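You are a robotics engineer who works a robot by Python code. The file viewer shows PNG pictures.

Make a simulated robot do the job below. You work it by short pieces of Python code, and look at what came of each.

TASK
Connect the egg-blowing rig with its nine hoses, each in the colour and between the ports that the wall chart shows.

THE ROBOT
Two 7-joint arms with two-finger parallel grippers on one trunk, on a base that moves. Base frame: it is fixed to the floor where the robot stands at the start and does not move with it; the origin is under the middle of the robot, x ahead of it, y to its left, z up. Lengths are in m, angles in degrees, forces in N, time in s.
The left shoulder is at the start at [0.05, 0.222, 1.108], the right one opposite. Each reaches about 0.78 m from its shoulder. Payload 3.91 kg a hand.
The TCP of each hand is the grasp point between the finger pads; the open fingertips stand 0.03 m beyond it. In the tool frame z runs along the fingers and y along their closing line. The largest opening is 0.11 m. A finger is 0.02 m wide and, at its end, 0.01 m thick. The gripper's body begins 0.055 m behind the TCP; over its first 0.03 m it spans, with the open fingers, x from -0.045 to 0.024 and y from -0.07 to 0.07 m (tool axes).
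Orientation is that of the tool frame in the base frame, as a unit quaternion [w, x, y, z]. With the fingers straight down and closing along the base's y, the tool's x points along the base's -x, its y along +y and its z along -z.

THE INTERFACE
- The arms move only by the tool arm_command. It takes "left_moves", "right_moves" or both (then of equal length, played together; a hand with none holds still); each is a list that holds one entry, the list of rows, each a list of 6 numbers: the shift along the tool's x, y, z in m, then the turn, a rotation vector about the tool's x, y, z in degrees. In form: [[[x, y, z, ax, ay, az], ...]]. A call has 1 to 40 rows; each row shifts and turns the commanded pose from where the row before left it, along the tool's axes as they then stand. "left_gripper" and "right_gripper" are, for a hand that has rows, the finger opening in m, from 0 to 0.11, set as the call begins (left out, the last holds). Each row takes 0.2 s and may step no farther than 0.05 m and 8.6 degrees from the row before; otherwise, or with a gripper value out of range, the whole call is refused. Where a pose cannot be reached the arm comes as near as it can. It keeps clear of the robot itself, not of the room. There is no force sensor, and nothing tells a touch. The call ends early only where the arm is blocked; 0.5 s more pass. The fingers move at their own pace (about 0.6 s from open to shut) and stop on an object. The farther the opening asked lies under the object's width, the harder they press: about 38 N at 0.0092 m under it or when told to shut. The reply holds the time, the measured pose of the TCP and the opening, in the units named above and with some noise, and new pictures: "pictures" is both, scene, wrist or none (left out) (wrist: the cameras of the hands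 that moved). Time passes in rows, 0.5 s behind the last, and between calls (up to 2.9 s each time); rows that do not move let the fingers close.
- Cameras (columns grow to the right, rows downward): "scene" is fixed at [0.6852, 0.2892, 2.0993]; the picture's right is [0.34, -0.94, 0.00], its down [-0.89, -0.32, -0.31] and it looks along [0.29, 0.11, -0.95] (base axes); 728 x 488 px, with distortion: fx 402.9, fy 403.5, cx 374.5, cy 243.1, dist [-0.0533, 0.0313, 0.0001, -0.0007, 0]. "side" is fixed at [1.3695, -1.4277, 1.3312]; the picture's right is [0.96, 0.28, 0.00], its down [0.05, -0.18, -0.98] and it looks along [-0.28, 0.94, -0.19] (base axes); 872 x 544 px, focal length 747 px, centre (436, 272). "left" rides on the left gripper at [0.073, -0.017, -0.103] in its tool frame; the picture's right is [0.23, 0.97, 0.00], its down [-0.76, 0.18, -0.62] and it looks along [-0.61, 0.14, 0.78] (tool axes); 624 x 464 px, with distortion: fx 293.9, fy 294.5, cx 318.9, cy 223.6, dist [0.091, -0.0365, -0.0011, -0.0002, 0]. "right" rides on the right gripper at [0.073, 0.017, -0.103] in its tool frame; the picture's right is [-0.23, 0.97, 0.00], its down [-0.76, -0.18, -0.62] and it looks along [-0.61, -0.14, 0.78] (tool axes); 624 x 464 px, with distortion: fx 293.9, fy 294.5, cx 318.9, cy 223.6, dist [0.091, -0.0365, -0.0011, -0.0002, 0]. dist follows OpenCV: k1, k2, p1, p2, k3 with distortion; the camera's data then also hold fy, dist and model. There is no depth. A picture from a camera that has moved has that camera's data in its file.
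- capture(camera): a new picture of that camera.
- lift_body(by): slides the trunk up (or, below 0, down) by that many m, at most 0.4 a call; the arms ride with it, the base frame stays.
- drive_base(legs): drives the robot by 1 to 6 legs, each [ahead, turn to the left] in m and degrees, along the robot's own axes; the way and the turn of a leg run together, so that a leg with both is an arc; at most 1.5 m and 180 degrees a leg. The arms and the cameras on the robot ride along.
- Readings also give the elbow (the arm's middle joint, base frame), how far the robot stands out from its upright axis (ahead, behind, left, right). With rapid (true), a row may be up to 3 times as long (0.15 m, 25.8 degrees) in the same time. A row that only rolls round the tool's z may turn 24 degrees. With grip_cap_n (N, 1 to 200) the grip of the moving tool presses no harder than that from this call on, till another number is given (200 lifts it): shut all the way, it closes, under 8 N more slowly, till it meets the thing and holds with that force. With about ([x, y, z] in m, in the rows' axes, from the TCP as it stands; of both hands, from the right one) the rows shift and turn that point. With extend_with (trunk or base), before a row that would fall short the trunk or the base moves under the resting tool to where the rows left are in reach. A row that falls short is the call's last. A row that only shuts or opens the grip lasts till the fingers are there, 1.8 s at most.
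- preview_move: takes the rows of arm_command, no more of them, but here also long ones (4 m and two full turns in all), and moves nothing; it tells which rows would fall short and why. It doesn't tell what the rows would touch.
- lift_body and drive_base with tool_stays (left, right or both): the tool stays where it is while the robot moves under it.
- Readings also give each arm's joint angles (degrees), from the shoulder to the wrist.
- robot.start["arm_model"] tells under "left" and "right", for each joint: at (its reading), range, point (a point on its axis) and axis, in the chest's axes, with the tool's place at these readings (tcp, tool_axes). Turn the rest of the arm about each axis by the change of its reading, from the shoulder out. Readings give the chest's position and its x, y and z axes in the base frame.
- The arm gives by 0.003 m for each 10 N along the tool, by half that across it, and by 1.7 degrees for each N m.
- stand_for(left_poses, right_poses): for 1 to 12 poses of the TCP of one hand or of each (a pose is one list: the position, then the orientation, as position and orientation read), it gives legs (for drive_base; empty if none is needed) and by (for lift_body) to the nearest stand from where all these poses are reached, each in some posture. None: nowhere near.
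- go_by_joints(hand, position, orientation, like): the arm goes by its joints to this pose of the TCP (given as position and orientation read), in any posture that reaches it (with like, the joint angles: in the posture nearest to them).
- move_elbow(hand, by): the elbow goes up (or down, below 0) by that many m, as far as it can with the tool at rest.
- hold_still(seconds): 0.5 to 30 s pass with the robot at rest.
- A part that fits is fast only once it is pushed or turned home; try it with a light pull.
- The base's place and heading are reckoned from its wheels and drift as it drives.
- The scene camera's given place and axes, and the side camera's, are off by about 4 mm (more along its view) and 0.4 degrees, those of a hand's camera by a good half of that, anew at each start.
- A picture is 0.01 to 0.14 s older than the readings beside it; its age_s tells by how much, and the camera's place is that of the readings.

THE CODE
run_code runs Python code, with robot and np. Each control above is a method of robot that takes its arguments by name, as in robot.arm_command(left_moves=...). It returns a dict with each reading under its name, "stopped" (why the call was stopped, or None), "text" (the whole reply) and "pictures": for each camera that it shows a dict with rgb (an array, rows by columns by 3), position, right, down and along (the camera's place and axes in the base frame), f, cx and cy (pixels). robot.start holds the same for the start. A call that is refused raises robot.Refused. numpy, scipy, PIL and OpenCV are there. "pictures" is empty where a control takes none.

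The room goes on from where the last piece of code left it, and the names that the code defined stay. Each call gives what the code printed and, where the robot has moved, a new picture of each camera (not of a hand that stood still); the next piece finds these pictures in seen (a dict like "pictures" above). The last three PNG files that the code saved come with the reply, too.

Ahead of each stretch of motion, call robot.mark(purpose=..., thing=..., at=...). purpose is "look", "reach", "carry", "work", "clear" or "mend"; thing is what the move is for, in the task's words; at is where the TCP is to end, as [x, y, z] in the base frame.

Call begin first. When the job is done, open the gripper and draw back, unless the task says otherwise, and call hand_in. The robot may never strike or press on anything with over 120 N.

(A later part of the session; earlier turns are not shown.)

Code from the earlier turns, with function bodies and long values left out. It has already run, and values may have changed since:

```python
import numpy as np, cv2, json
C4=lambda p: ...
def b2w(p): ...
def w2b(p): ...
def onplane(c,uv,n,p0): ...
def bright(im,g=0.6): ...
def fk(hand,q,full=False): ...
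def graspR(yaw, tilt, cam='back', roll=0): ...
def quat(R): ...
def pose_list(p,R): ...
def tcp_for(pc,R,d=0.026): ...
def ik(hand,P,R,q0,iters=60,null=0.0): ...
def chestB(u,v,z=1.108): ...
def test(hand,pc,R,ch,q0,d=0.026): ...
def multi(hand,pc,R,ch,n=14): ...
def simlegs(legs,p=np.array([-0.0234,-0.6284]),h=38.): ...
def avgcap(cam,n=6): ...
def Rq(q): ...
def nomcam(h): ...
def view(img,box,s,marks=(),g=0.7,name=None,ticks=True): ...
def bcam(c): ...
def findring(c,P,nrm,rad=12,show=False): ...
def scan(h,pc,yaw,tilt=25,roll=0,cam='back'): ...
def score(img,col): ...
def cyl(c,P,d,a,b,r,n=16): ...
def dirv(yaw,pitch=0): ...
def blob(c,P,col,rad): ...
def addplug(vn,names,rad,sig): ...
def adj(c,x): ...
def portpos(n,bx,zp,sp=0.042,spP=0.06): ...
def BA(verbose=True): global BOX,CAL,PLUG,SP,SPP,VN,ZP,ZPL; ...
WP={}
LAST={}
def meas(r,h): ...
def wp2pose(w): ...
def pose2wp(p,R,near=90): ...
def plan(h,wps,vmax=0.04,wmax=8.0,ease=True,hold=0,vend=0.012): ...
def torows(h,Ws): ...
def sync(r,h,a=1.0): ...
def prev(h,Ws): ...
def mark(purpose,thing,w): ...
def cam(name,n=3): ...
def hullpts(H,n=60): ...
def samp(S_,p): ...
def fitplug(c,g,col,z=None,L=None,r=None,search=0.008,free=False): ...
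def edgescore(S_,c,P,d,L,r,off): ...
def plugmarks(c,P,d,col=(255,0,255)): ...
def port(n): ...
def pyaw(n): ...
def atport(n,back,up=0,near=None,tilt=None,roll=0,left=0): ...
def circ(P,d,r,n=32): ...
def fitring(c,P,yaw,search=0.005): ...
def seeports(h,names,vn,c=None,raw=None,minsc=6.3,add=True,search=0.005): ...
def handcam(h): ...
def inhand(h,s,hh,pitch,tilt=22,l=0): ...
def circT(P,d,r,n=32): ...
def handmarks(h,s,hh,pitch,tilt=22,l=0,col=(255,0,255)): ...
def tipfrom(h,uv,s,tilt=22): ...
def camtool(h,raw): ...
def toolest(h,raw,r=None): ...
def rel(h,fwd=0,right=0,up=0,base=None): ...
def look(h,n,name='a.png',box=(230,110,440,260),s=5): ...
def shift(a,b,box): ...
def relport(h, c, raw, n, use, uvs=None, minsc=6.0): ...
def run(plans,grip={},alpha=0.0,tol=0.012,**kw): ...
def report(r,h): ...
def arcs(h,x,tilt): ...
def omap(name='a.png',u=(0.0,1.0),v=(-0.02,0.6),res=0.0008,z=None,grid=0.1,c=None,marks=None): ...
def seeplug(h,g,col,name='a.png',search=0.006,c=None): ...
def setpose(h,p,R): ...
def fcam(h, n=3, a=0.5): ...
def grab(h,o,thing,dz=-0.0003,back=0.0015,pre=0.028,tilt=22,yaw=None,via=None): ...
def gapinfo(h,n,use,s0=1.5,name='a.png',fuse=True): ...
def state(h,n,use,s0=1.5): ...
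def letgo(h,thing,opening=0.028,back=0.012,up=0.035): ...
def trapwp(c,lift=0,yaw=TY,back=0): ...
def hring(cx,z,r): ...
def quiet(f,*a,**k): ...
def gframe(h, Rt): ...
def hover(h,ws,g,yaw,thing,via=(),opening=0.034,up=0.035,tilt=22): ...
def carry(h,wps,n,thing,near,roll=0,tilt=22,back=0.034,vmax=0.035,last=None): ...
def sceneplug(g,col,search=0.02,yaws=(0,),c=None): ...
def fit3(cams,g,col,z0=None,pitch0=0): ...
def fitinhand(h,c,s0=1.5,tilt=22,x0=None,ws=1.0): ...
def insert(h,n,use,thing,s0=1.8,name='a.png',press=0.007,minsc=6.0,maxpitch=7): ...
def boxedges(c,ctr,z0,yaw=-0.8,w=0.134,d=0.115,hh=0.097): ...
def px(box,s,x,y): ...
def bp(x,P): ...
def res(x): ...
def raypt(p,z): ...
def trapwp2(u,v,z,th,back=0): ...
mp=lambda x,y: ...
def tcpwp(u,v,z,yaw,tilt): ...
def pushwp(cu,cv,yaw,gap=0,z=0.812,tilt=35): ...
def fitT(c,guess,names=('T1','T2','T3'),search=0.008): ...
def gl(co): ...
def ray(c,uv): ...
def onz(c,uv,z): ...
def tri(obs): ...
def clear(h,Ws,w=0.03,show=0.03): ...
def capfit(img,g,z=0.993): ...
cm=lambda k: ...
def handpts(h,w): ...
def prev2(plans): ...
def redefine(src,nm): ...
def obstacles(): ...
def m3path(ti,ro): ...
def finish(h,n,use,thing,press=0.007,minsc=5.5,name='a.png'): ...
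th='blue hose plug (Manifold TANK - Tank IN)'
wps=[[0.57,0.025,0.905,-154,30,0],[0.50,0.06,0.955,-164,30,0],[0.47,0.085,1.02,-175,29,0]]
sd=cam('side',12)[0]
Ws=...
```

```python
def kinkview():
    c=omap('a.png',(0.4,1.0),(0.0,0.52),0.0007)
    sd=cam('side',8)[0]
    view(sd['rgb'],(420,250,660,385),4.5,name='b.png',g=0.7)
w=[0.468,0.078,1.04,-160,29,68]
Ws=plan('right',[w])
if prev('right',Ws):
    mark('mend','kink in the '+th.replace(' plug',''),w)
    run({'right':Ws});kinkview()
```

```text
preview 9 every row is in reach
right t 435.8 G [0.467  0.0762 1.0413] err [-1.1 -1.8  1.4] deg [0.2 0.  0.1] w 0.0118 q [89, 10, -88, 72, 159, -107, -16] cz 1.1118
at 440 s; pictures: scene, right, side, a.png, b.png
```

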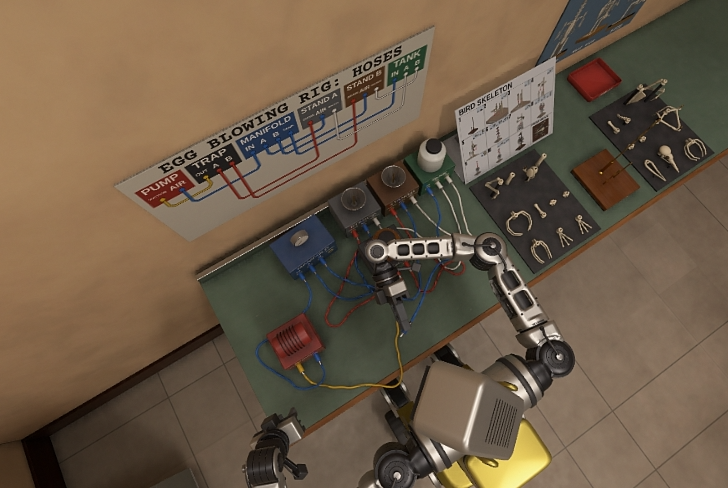

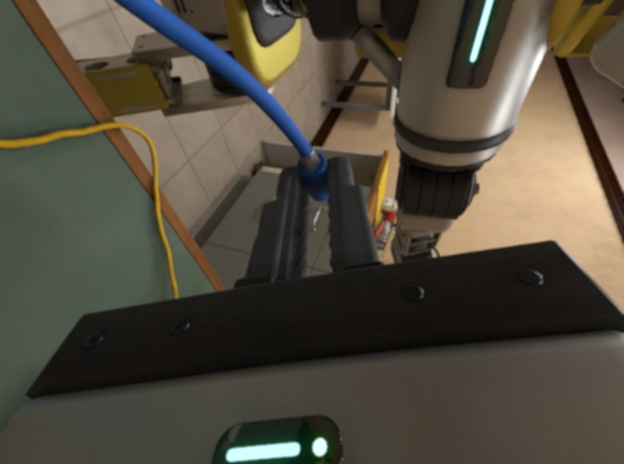

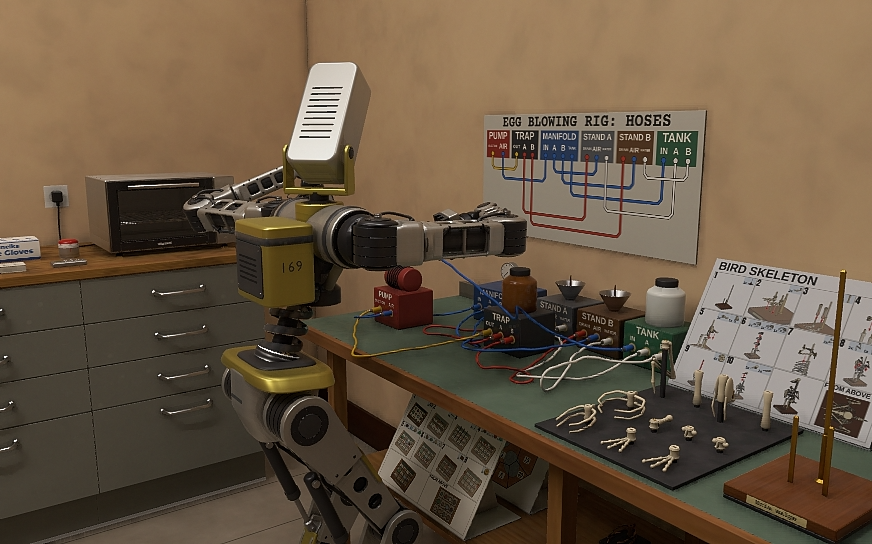

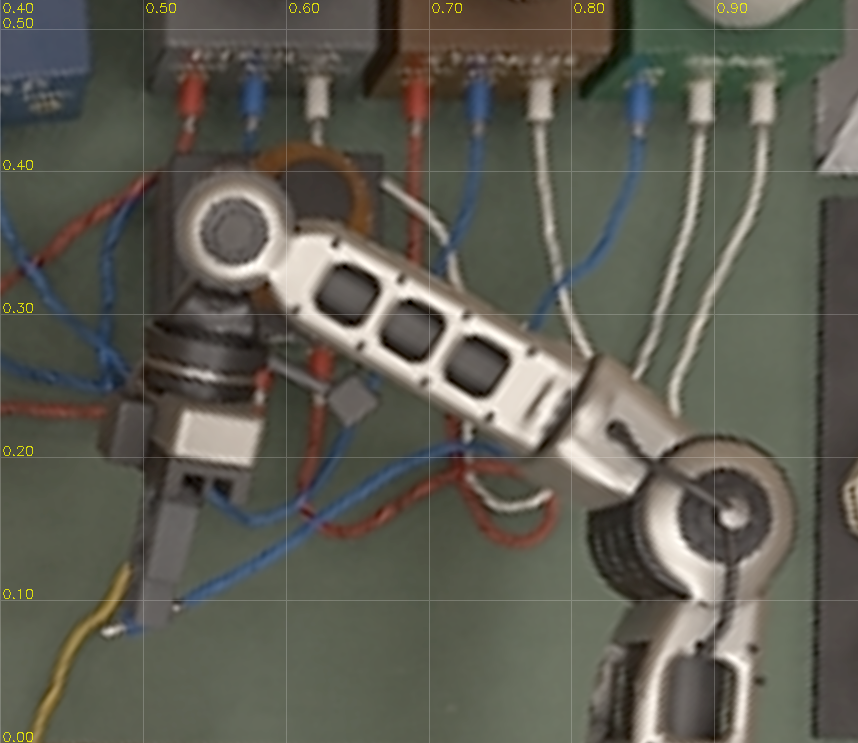

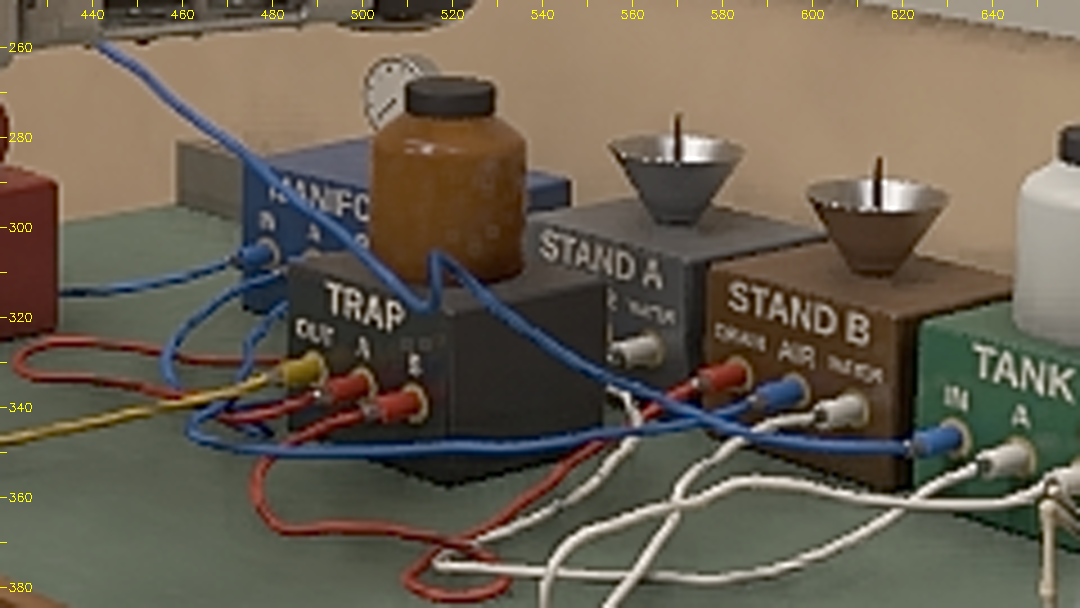

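```python
c,raw=fcam('right',4);x,mk=fitinhand('right',c,1.8,tilt=30)
view(c['rgb'],(270,120,370,240),6,mk,g=0.5,name='c.png')
w=[0.418,0.08,1.04,-162,29,66]
Ws=plan('right',[w],vmax=0.015,vend=0.006)
if prev('right',Ws):
    mark('mend','kink in the '+th.replace(' plug',''),w)
    run({'right':Ws});kinkview()
```

```text
in hand s,h,pitch,l [ 1.91 -3.53  2.72  0.14] score 2.07
preview 4 every row is in reach
right t 441.1 G [0.4183 0.0801 1.0385] err [ 0.2  0.2 -1.6] deg [-0.3 -0.3  0.2] w 0.0118 q [87, 2, -84, 65, 154, -106, -14] cz 1.113
at 447 s; pictures: scene, right, side, c.png, a.png, b.png
```

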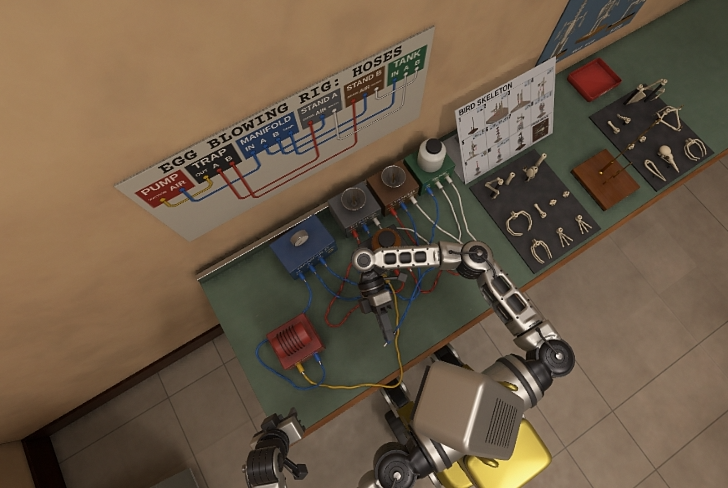

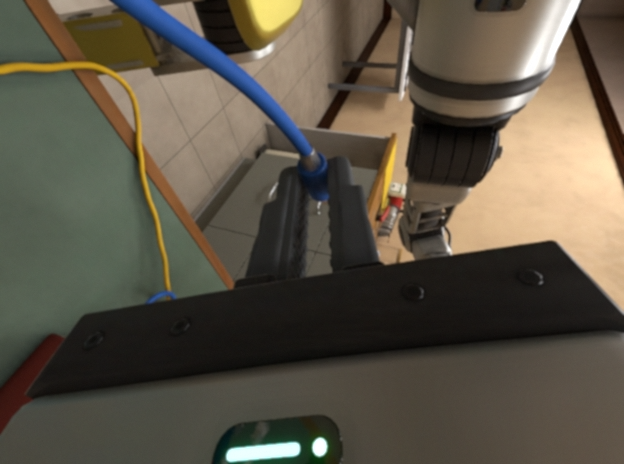

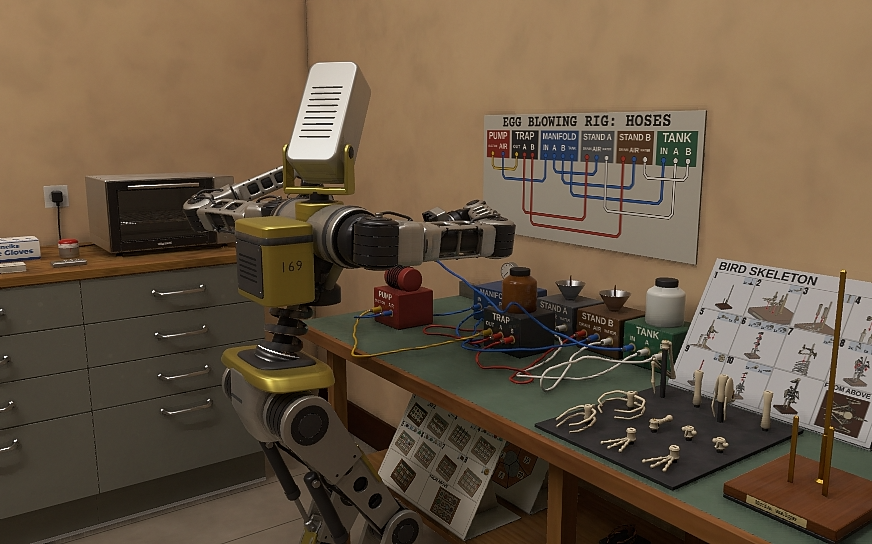

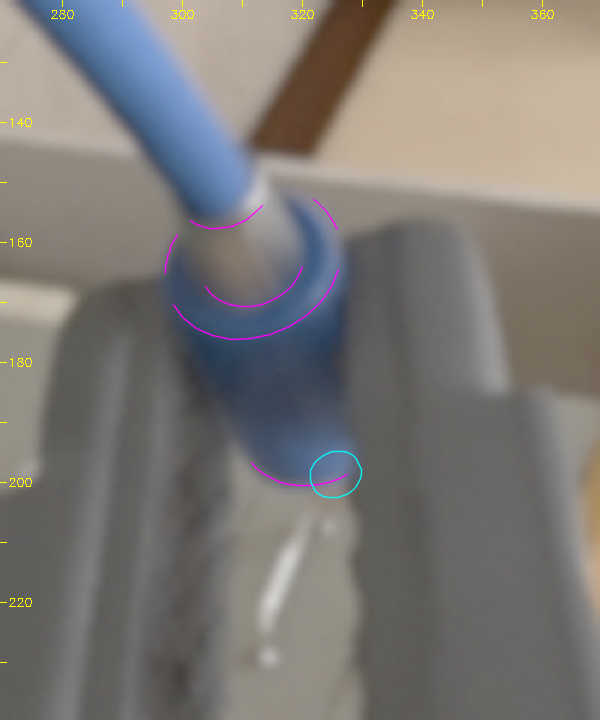

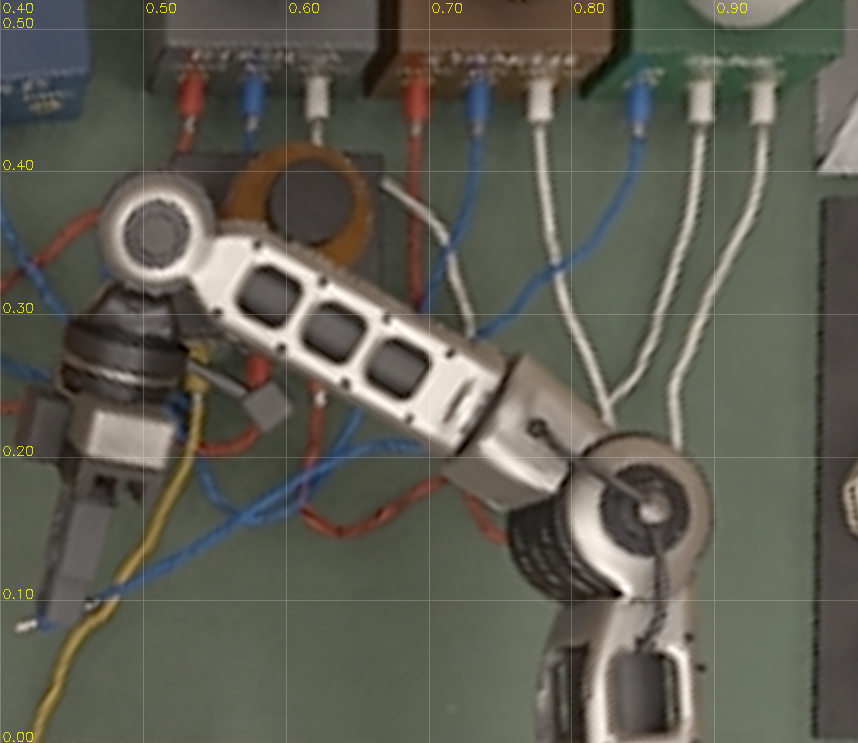

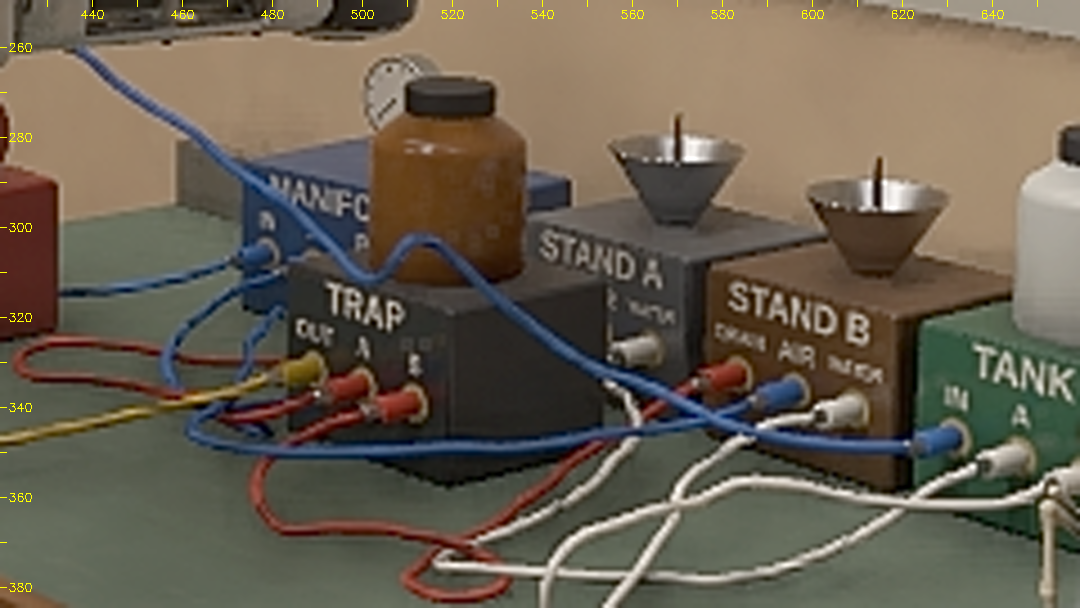

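```python
def m4path(ti,ro):
    return [[0.385,0.10,0.99,-180,ti,42],[0.35,0.16,0.93,-210,ti,0.5*(22+ro)],[0.345,0.235,0.90,-240,ti,ro],[0.385,0.315,0.885,-259,ti,ro]]
print(port('M4'),pyaw('M4'))
for ti,ro in[(30,0),(30,5),(30,10),(34,10)]:
    Ws=plan('right',m4path(ti,ro)+[atport('M4',0.052,0.022,-265,ti,ro),atport('M4',0.034,0.0015,-265,ti,ro)],vmax=0.03,vend=0.007)
    e=np.array(atport('M4',0.010,0.002,-265,ti-3,ro))
    print(ti,ro);prev('right',Ws+[np.array(atport('M4',0.004,0.002,-265,ti-3,ro))]);clear('right',Ws,0.013);clear('right',[e],0.028)
```

```text
[0.4288 0.4358 0.8214] 94.88810118144937
30 0
preview 23 every row is in reach
clear: {('T', 'body'): (3, 21, [0.024, -0.07, -0.055]), ('Tbottle', 'body'): (22, 20, [0.01, -0.07, -0.115]), ('M', 'finger'): (24, 21, [-0.01, 0.006, 0.03])} of 22
clear: {('T', 'body'): (7, 0, [0.024, -0.07, -0.055]), ('Tbottle', 'body'): (25, 0, [0.03, -0.07, -0.115]), ('M', 'finger'): (0, 0, [-0.01, 0.014, 0.03])} of 1
30 5
preview 23 every row is in reach
clear: {('T', 'body'): (-3, 21, [0.024, -0.07, -0.055]), ('Tbottle', 'body'): (12, 20, [0.01, -0.07, -0.115]), ('Tcap', 'body'): (28, 20, [0.01, -0.07, -0.115]), ('M', 'finger'): (24, 21, [-0.01, 0.006, 0.03])} of 22
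clear: {('T', 'finger'): (29, 0, [0.01, -0.042, -0.055]), ('T', 'body'): (0, 0, [0.024, -0.07, -0.055]), ('Tbottle', 'body'): (16, 0, [0.03, -0.07, -0.115]), ('M', 'finger'): (0, 0, [-0.01, -0.024, 0.03])} of 1
30 10
preview 23 every row is in reach
clear: {('T', 'finger'): (27, 21, [0.01, -0.034, -0.055]), ('T', 'body'): (-8, 21, [0.024, -0.07, -0.055]), ('Tbottle', 'body'): (2, 19, [-0.01, -0.07, -0.115]), ('Tcap', 'body'): (18, 19, [-0.01, -0.07, -0.115]), ('M', 'finger'): (24, 21, [-0.01, 0.016, 0.03])} of 22
clear: {('T', 'finger'): (22, 0, [0.01, -0.042, -0.055]), ('T', 'body'): (-6, 0, [0.024, -0.07, -0.055]), ('Tbottle', 'body'): (8, 0, [0.03, -0.07, -0.115]), ('Tcap', 'body'): (24, 0, [0.03, -0.07, -0.115]), ('M', 'finger'): (0, 0, [-0.01, 0.014, 0.03])} of 1
34 10
preview 23 every row is in reach
clear: {('T', 'finger'): (27, 20, [0.01, -0.034, -0.055]), ('T', 'body'): (-7, 21, [0.011, -0.07, -0.055]), ('Tbottle', 'body'): (2, 19, [-0.01, -0.07, -0.115]), ('Tcap', 'body'): (18, 19, [-0.01, -0.07, -0.115]), ('M', 'finger'): (24, 21, [-0.01, 0.006, 0.03])} of 22
clear: {('T', 'finger'): (22, 0, [0.01, -0.042, -0.055]), ('T', 'body'): (-5, 0, [0.024, -0.07, -0.055]), ('Tbottle', 'body'): (6, 0, [0.03, -0.07, -0.115]), ('Tcap', 'body'): (22, 0, [0.03, -0.07, -0.115]), ('M', 'finger'): (0, 0, [-0.01, 0.024, 0.03])} of 1
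at 449 s; pictures: scene, side
```

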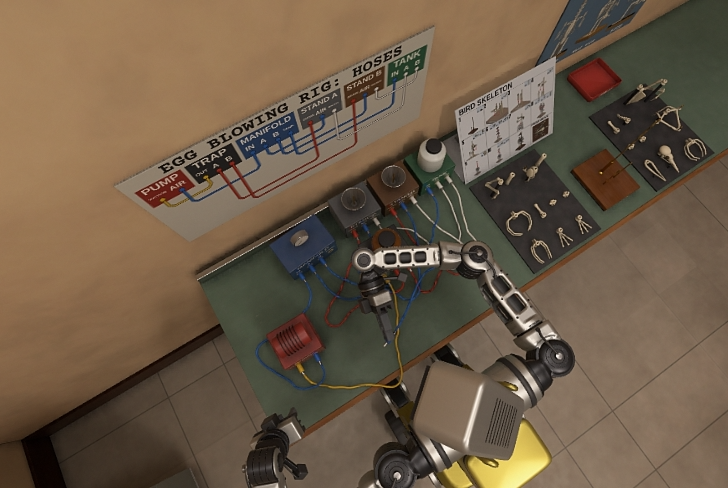

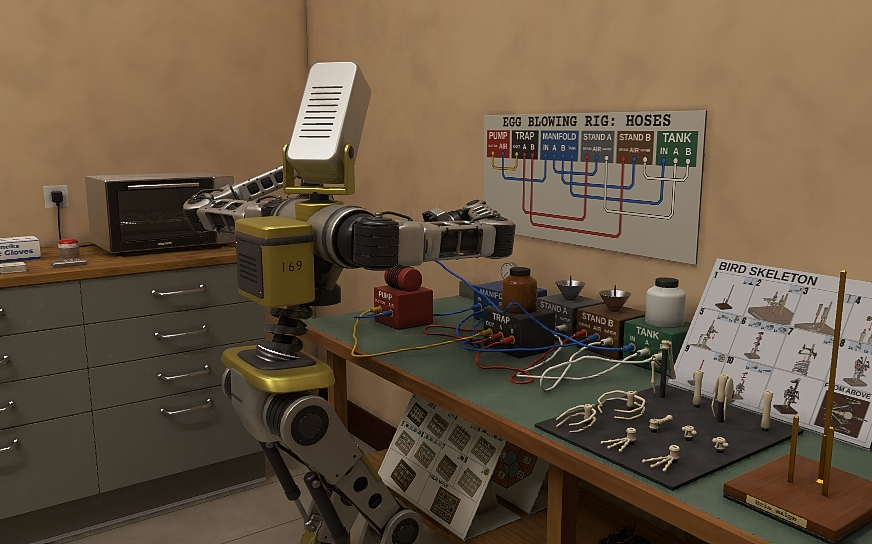

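```python
for ti,ro in[(30,-8),(30,-12),(30,-16)]:
    Ws=plan('right',m4path(ti,ro)+[atport('M4',0.052,0.022,-265,ti,ro),atport('M4',0.034,0.0015,-265,ti,ro)],vmax=0.03,vend=0.007)
    e=np.array(atport('M4',0.014,0.003,-265,ti-3,ro))
    print(ti,ro);prev('right',Ws+[np.array(atport('M4',0.004,0.003,-265,ti-5,ro))]);clear('right',Ws,0.013);clear('right',[e],0.028)
    p,R=wp2pose(Ws[-1]);print('wrist',(p-0.19*R[:,2]).round(3))
print([o for o in obstacles() if o[0][0] in 'TM'])
print(LAST['r']['right_elbow'] if 'right_elbow' in LAST['r'] else LAST['r'].keys())
```

```text
30 -8
preview 24 right hand would fall short: row 24 (row 24: joint 2 at its end (1 is at the shoulder); short by 0.012 m and 2.0 degrees; no clear posture reaches the last pose from here; it does with the base 0.1 m ahead and 0.0 to the left; it does with the tool turned by [27.0, 5.0, 12.0] degrees about the base axes; with extend_with the robot looks for a place from which the rows are in reach)
clear: {('T', 'body'): (16, 22, [0.024, -0.07, -0.055]), ('M', 'finger'): (24, 22, [-0.01, 0.006, 0.03])} of 23
clear: {('T', 'body'): (21, 0, [0.024, -0.07, -0.055]), ('M', 'finger'): (4, 0, [-0.01, 0.014, 0.03])} of 1
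wrist [0.415 0.292 1.009]
30 -12
preview 24 right hand would fall short: row 24 (row 24: joint 2 at its end (1 is at the shoulder); short by 0.019 m and 3.0 degrees; no clear posture reaches the last pose from here; it does with the base 0.1 m ahead and 0.0 to the left; it does with the tool turned by [26.0, 6.0, 13.0] degrees about the base axes; with extend_with the robot looks for a place from which the rows are in reach)
clear: {('T', 'body'): (22, 22, [0.024, -0.07, -0.055]), ('M', 'finger'): (24, 22, [-0.01, -0.016, 0.03])} of 23
clear: {('T', 'body'): (27, 0, [0.024, -0.07, -0.055]), ('M', 'finger'): (4, 0, [-0.01, -0.024, 0.03]), ('M', 'body'): (30, 0, [-0.028, 0.07, -0.055])} of 1
wrist [0.402 0.291 1.006]
30 -16
preview 25 right hand would fall short: row 25 (row 25: joint 2 at its end (1 is at the shoulder); short by 0.025 m and 4.0 degrees; no clear posture reaches the last pose from here; it does with the base 0.1 m ahead and 0.0 to the left; it does with the tool turned by [26.0, 6.0, 14.0] degrees about the base axes; with extend_with the robot looks for a place from which the rows are in reach)
clear: {('T', 'body'): (28, 23, [0.024, -0.07, -0.055]), ('M', 'finger'): (24, 23, [-0.01, 0.006, 0.03])} of 24
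clear: {('M', 'finger'): (4, 0, [-0.01, 0.014, 0.03]), ('M', 'body'): (27, 0, [-0.028, 0.07, -0.055])} of 1
wrist [0.389 0.29  1.003]
[('T', 'b', array([0.5749, 0.3277]), np.float64(-0.7156250033561183), 0.067, 0.059, 0.879), ('Tbottle', 'c', array([0.5749, 0.3277]), 0.044, 0.975), ('Tcap', 'c', array([0.5749, 0.3277]), 0.028, 1.0), ('M', 'b', array([0.3609, 0.4892]), np.float64(4.888101181449378), 0.088, 0.059, 0.879)]
[1.0382, 0.1421, 1.0975]
at 449 s; pictures: scene, side
```

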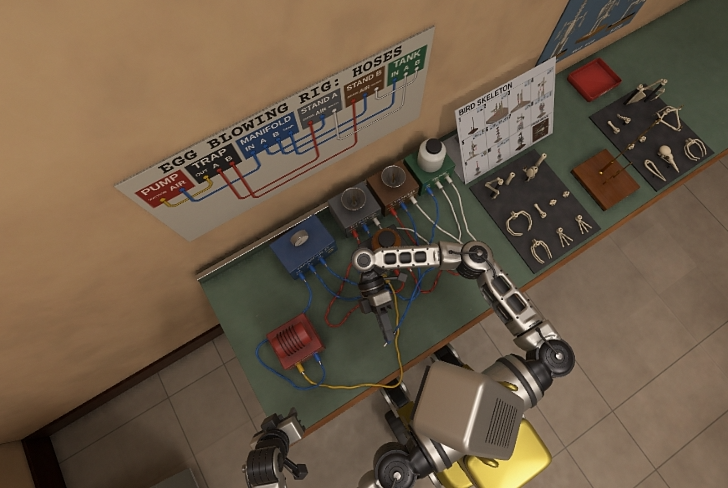

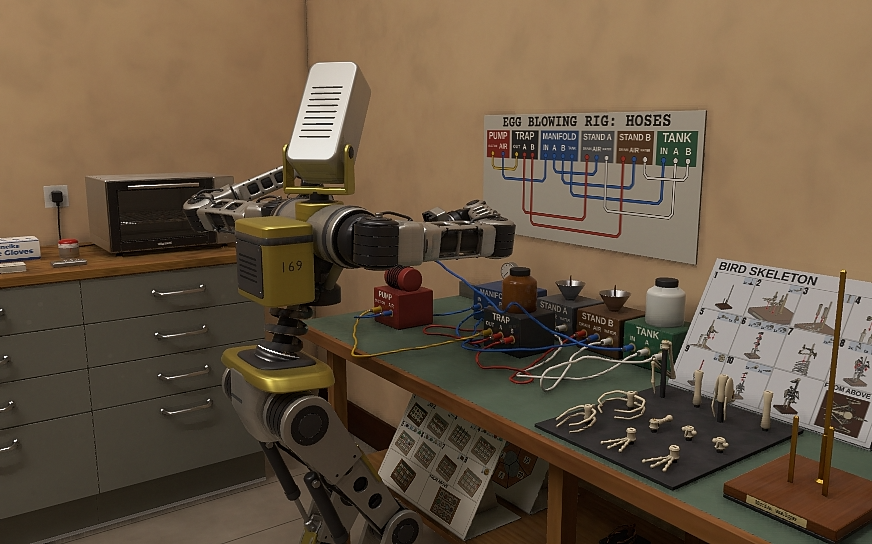

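```python
for ti,ro in[(28,-2),(28,-4),(28,-5)]:
    Ws=plan('right',m4path(ti,ro)+[atport('M4',0.052,0.024,-265,ti,ro),atport('M4',0.034,0.005,-265,ti,ro)],vmax=0.03,vend=0.007)
    e=np.array(atport('M4',0.015,0.005,-265,ti-1,ro))
    print(ti,ro);prev('right',Ws+[np.array(atport('M4',b_,0.005,-265,ti-2,ro)) for b_ in(0.015,0.009,0.005,0.0)]);clear('right',Ws,0.013);clear('right',[e],0.028)
print(LAST['r']['text'])
```

```text
28 -2
preview 26 right hand would fall short: row 26 (row 26: joint 2 at its end (1 is at the shoulder); short by 0.006 m and 0.0 degrees; the last pose is in reach with the trunk moved by -0.05 m; with extend_with the robot looks for a place from which the rows are in reach)
clear: {('T', 'body'): (11, 21, [0.024, -0.07, -0.055]), ('Tbottle', 'body'): (25, 20, [0.03, -0.07, -0.085]), ('M', 'finger'): (24, 21, [-0.01, 0.006, 0.03])} of 22
clear: {('T', 'body'): (13, 0, [0.024, -0.07, -0.055]), ('Tbottle', 'body'): (28, 0, [0.03, -0.07, -0.115]), ('M', 'finger'): (5, 0, [-0.01, 0.014, 0.03])} of 1
28 -4
preview 26 right hand would fall short: row 25, 26 (row 25: joint 2 at its end (1 is at the shoulder); short by 0.004 m and 0.0 degrees; no clear posture reaches the last pose from here; it does with the base 0.1 m ahead and 0.0 to the left; it does with the tool turned by [28.0, 5.0, 11.0] degrees about the base axes; with extend_with the robot looks for a place from which the rows are in reach)
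clear: {('T', 'body'): (14, 21, [0.024, -0.07, -0.055]), ('Tbottle', 'body'): (27, 19, [0.024, -0.07, -0.055]), ('M', 'finger'): (24, 21, [-0.01, 0.016, 0.03])} of 22
clear: {('T', 'body'): (16, 0, [0.024, -0.07, -0.055]), ('M', 'finger'): (5, 0, [-0.01, -0.024, 0.03])} of 1
28 -5
preview 27 right hand would fall short: row 26, 27 (row 26: joint 2 at its end (1 is at the shoulder); short by 0.006 m and 0.0 degrees; no clear posture reaches the last pose from here; it does with the base 0.1 m ahead and 0.0 to the left; it does with the tool turned by [27.0, 5.0, 11.0] degrees about the base axes; with extend_with the robot looks for a place from which the rows are in reach)
clear: {('T', 'body'): (16, 22, [0.024, -0.07, -0.055]), ('Tbottle', 'body'): (28, 20, [0.024, -0.07, -0.055]), ('M', 'finger'): (24, 22, [-0.01, 0.016, 0.03])} of 23
clear: {('T', 'body'): (18, 0, [0.024, -0.07, -0.055]), ('M', 'finger'): (5, 0, [-0.01, 0.014, 0.03])} of 1
time: 441.1
left_position: [0.5137, 0.4626, 1.0453]
left_orientation: [0.174, -0.406, 0.897, -0.018]
left_gripper_width: 0.0264
left_joint angles: [94.9, 112.0, -67.4, 129.3, 110.7, -92.0, 18.7]
left_elbow: [0.2313, 0.2916, 1.1129]
right_position: [0.8035, 0.302, 1.0478]
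right_orientation: [0.486, 0.775, -0.275, -0.296]
right_gripper_width: 0.0118
right_joint angles: [86.9, 2.3, -84.3, 65.4, 154.5, -105.5, -13.6]
right_elbow: [1.0382, 0.1421, 1.0975]
right joints allow a turn about the tool's z of: [190.0, -170.0]
trunk travel left (down, up): [-0.352, 0.131]
robot x, y, heading: [0.6557, 0.0107, 51.0]
stands out: [0.547, 0.293, 0.567, 0.293]
chest position: [0.6556, 0.0069, 1.113]
chest axes: [[0.6283, 0.778, 0.0], [-0.778, 0.6283, -0.0001], [-0.0001, 0.0001, 1.0]]
at 449 s; pictures: scene, side
```

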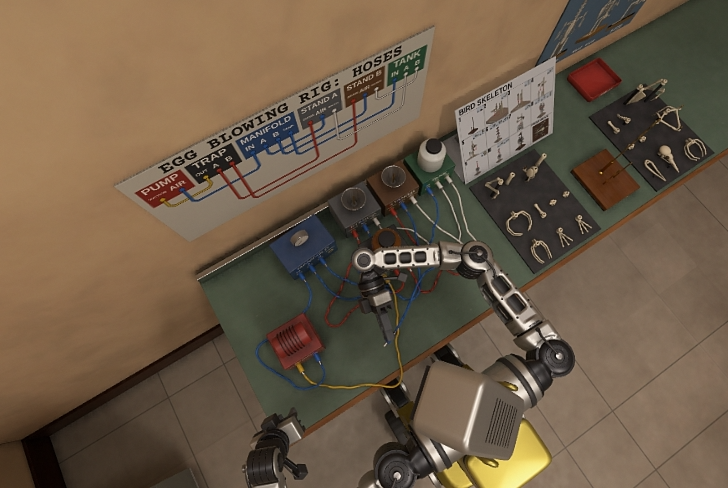

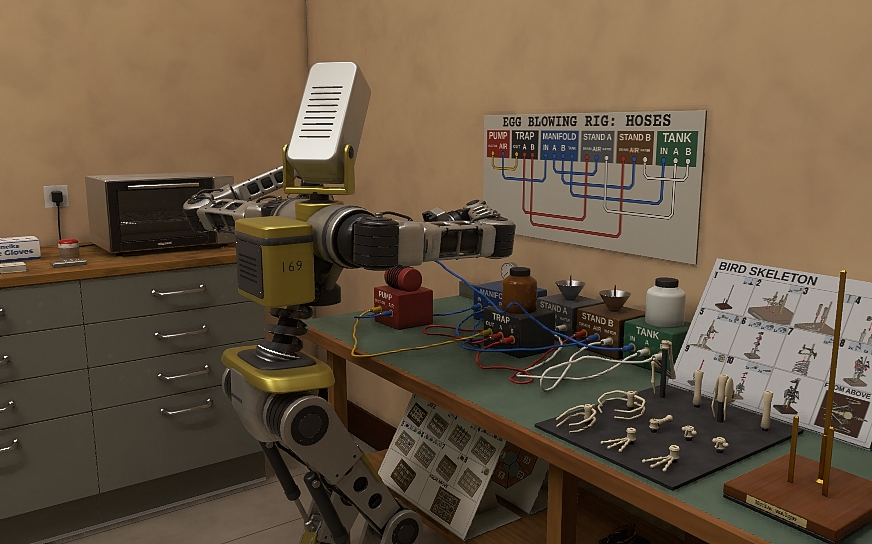

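```python
ti,ro=28,-1.5
Ws=plan('right',m4path(ti,-4)+[atport('M4',0.050,0.026,-265,ti,-2.5),atport('M4',0.034,0.005,-265,ti,ro)],vmax=0.03,vend=0.007)
assert prev('right',Ws+[np.array(atport('M4',0.006,0.005,-265,ti-2,ro))])
assert clear('right',Ws,0.013)>0.009
mark('carry',th,atport('M4',0.015,0.004,-265,ti,ro));run({'right':Ws})
c=omap('a.png',(0.25,1.0),(0.0,0.56),0.0007)
sd=cam('side',8)[0]
view(sd['rgb'],(420,250,660,385),4.5,name='b.png',g=0.7)
g=gapinfo('right','M4',['M1','M2','M3','M4'],s0=1.8,name='c.png')
```

```text
preview 23 every row is in reach
clear: {('T', 'body'): (10, 21, [0.024, -0.07, -0.055]), ('Tbottle', 'body'): (25, 20, [0.03, -0.07, -0.085]), ('M', 'finger'): (24, 21, [-0.01, 0.006, 0.03])} of 22
right t 453.4 G [0.4324 0.4004 0.8258] err [ 0.6 -1.7 -0.7] deg [ 0.2 -0.2 -0. ] w 0.0126 q [91, -11, -119, 46, 86, -55, 59] cz 1.1095 
in hand s,h,pitch,l [ 1.46 -2.84  1.98 -0.18] score 2.08
used ['M1', 'M2', 'M3'] pose fix [ 0.52 -1.75 -1.4  -0.02 -0.37] sd [0.23 0.75 0.34] port in grip frame fwd,right,up [36.4 -0.9 -3.5]
gap 9.5  need right -1.1  up -1.4  pitch 2.0
at 453 s; pictures: scene, right, side, a.png, b.png, c.png
```

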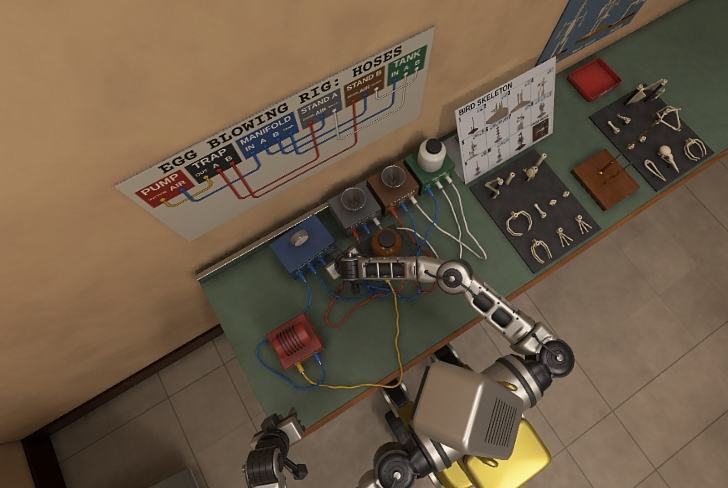

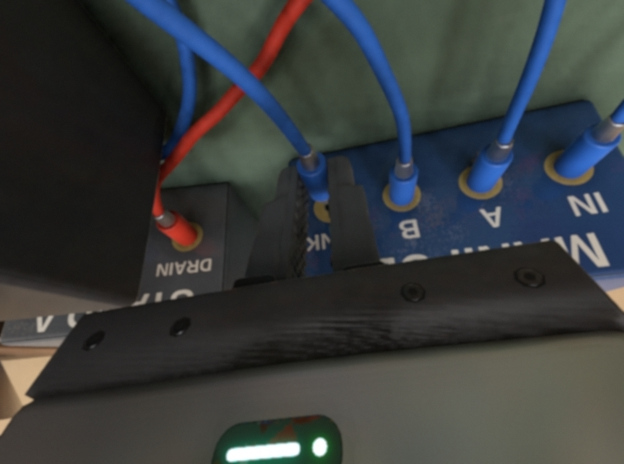

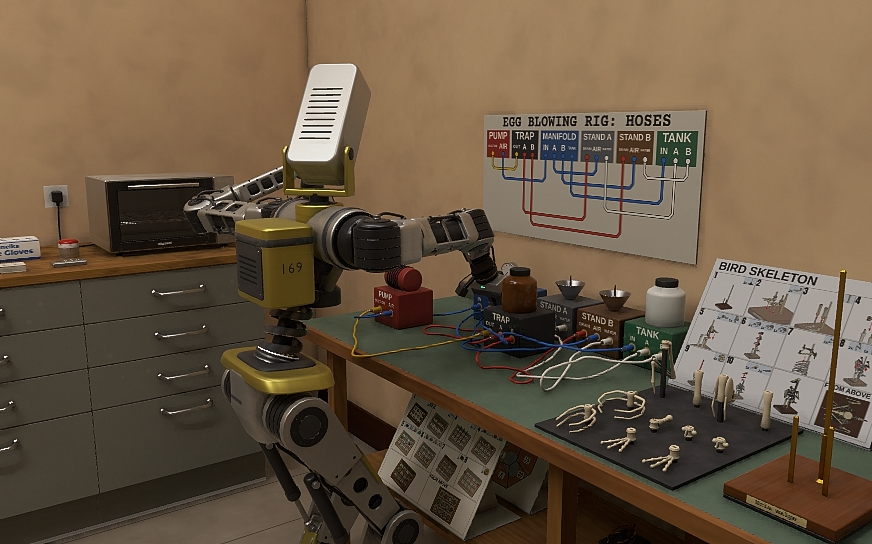

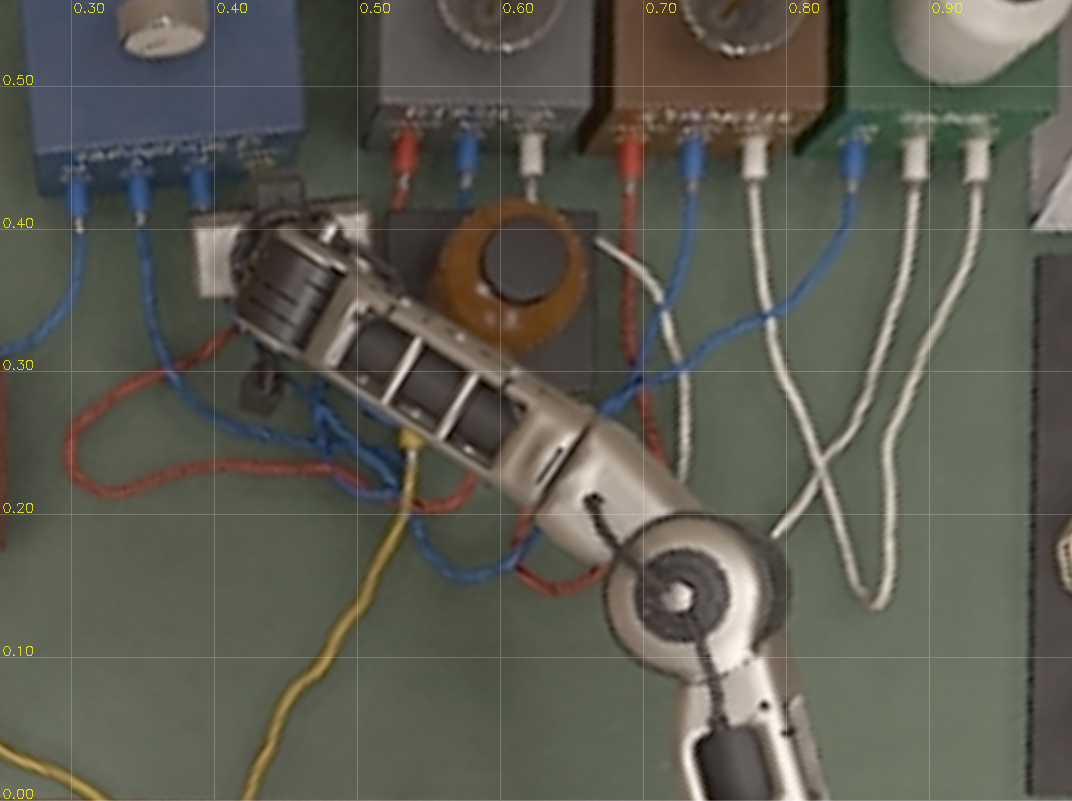

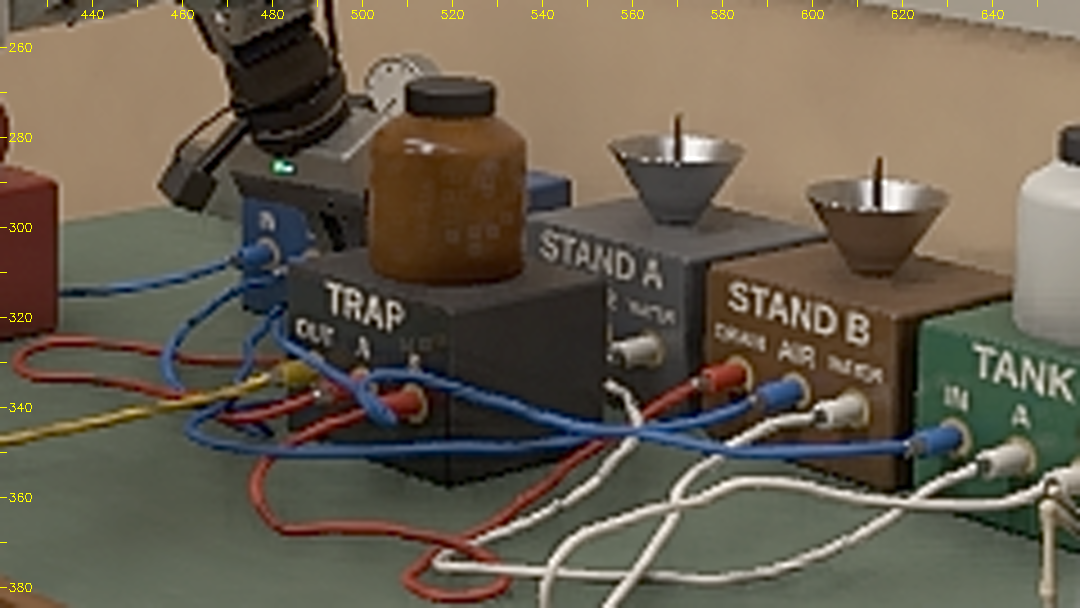

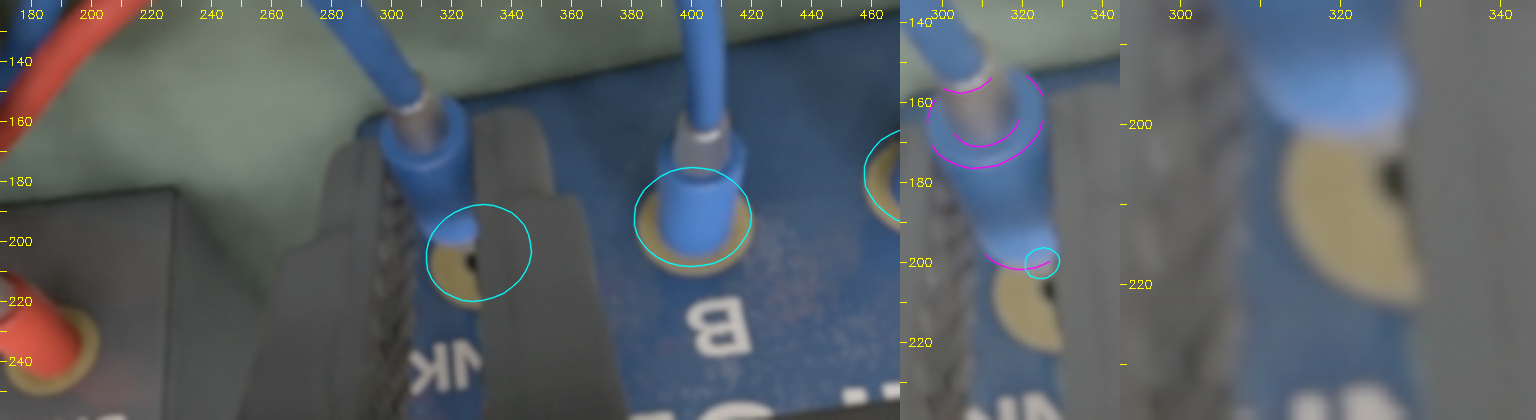

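```python
w1=rel('right',0.029);w1[4]-=2
ok=prev('right',[rel('right',0.01),w1]);w2=rel('right',0.0325);w2[4]-=2;prev('right',[rel('right',0.01),w1,w2])
if ok: print(insert('right','M4',['M1','M2','M3','M4'],th,s0=1.6,minsc=5.5))
```

```text
preview 2 every row is in reach
preview 3 right hand would fall short: row 3 (row 3: joint 2 at its end (1 is at the shoulder); short by 0.003 m and 0.0 degrees; the last pose is in reach with the trunk moved by -0.05 m; with extend_with the robot looks for a place from which the rows are in reach)
hand [ 1.3 -2.7  1.9 -0.2] port [36.7 -0.9 -3.5] gap 8.9 right -1.2 up 0.6
hand [ 1.4 -2.8  0.3 -0.2] port [30.9  0.1 -5.1] gap 3.1 right -0.2 up -0.9
   port [22.2  0.5 -4.3] shoulder gap 8.9 give 0.7
   port [14.   0.8 -3.9] shoulder gap 0.7 give 4.4
   port [14.   0.8 -3.9] shoulder gap 0.6 give 6.9
   port [15.2  0.5 -3.8] shoulder gap 1.8 give -0.6
CHECK
False
at 458 s; pictures: scene, right, side, a.png
```

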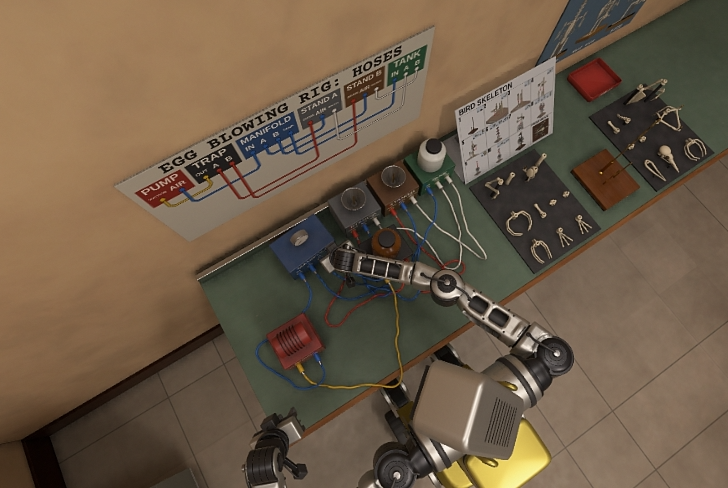

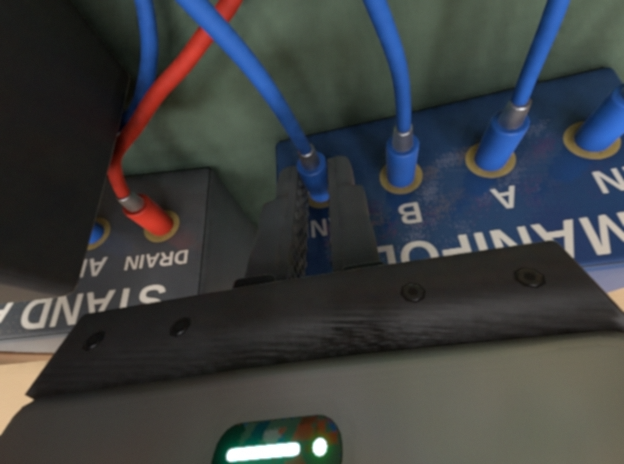

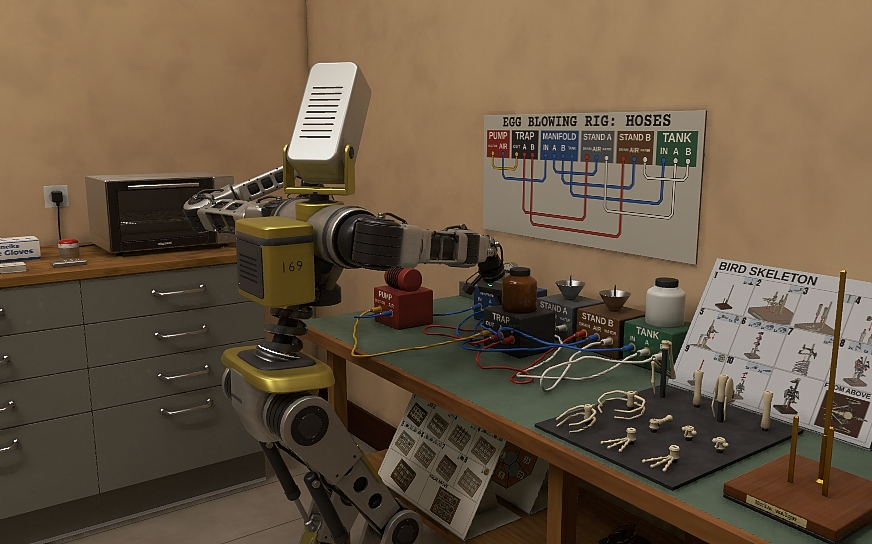

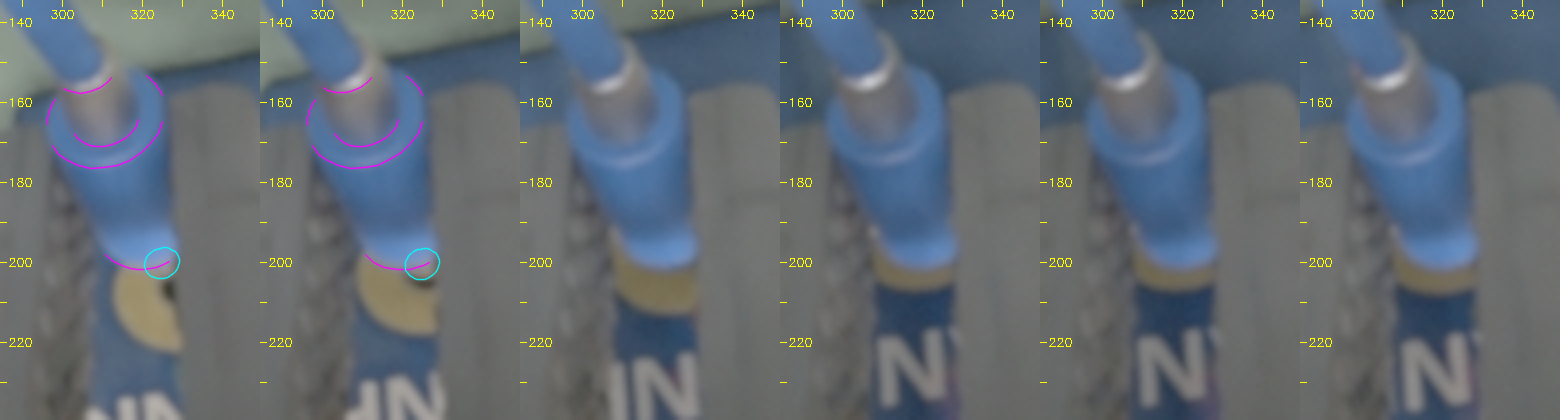

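```python
c,raw=cam('right',10)
o=relport('right',c,raw,'M4',['M1','M2','M3','M4'],minsc=5.5)
x,mk=fitinhand('right',c,1.0,tilt=WP['right'][4],ws=0.2)
print('shoulder gap',o[0]-x[0]-12, LAST['ins'])
r=LAST['r'];report(r,'right')
a=view(c['rgb'],(280,130,440,225),8,g=0.5,name='b.png')
im=c['rgb'].astype(float)
for xx in (317,319,321):
    print(xx,[(y,int(im[y,xx,0]-im[y,xx,2])) for y in range(197,212)])
```

```text
used ['M1', 'M2', 'M3'] pose fix [-0.54 -2.61 -1.81 -0.07  0.28] sd [0.3  0.76 0.39] port in grip frame fwd,right,up [15.   0.5 -3.8]
in hand s,h,pitch,l [ 0.61 -2.42  0.64 -0.06] score 2.24
shoulder gap 2.362233468454521 (array([   0.4303,    0.4069,    0.8262, -265.0498,   26.1346,   -1.6375]), array([ 1.3666, -2.8374,  0.2667, -0.1759]), np.float64(30.91725958992801), np.float64(25.250677361935637))
right t 458.5 G [0.4305 0.4237 0.8247] err [ 1.8  0.8 -1.5] deg [0.6 0.4 0.2] w 0.0126 q [81, -16, -95, 28, 68, -62, 44] cz 1.1113 
317 [(197, -91), (198, -90), (199, -83), (200, -65), (201, -38), (202, -10), (203, 10), (204, 20), (205, 21), (206, 17), (207, 9), (208, -2), (209, -13), (210, -19), (211, -22)]
319 [(197, -94), (198, -95), (199, -89), (200, -75), (201, -49), (202, -19), (203, 5), (204, 18), (205, 21), (206, 18), (207, 10), (208, -1), (209, -13), (210, -20), (211, -22)]
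321 [(197, -98), (198, -99), (199, -92), (200, -78), (201, -52), (202, -21), (203, 4), (204, 17), (205, 21), (206, 18), (207, 8), (208, -3), (209, -16), (210, -22), (211, -25)]
at 458 s; pictures: b.png
```

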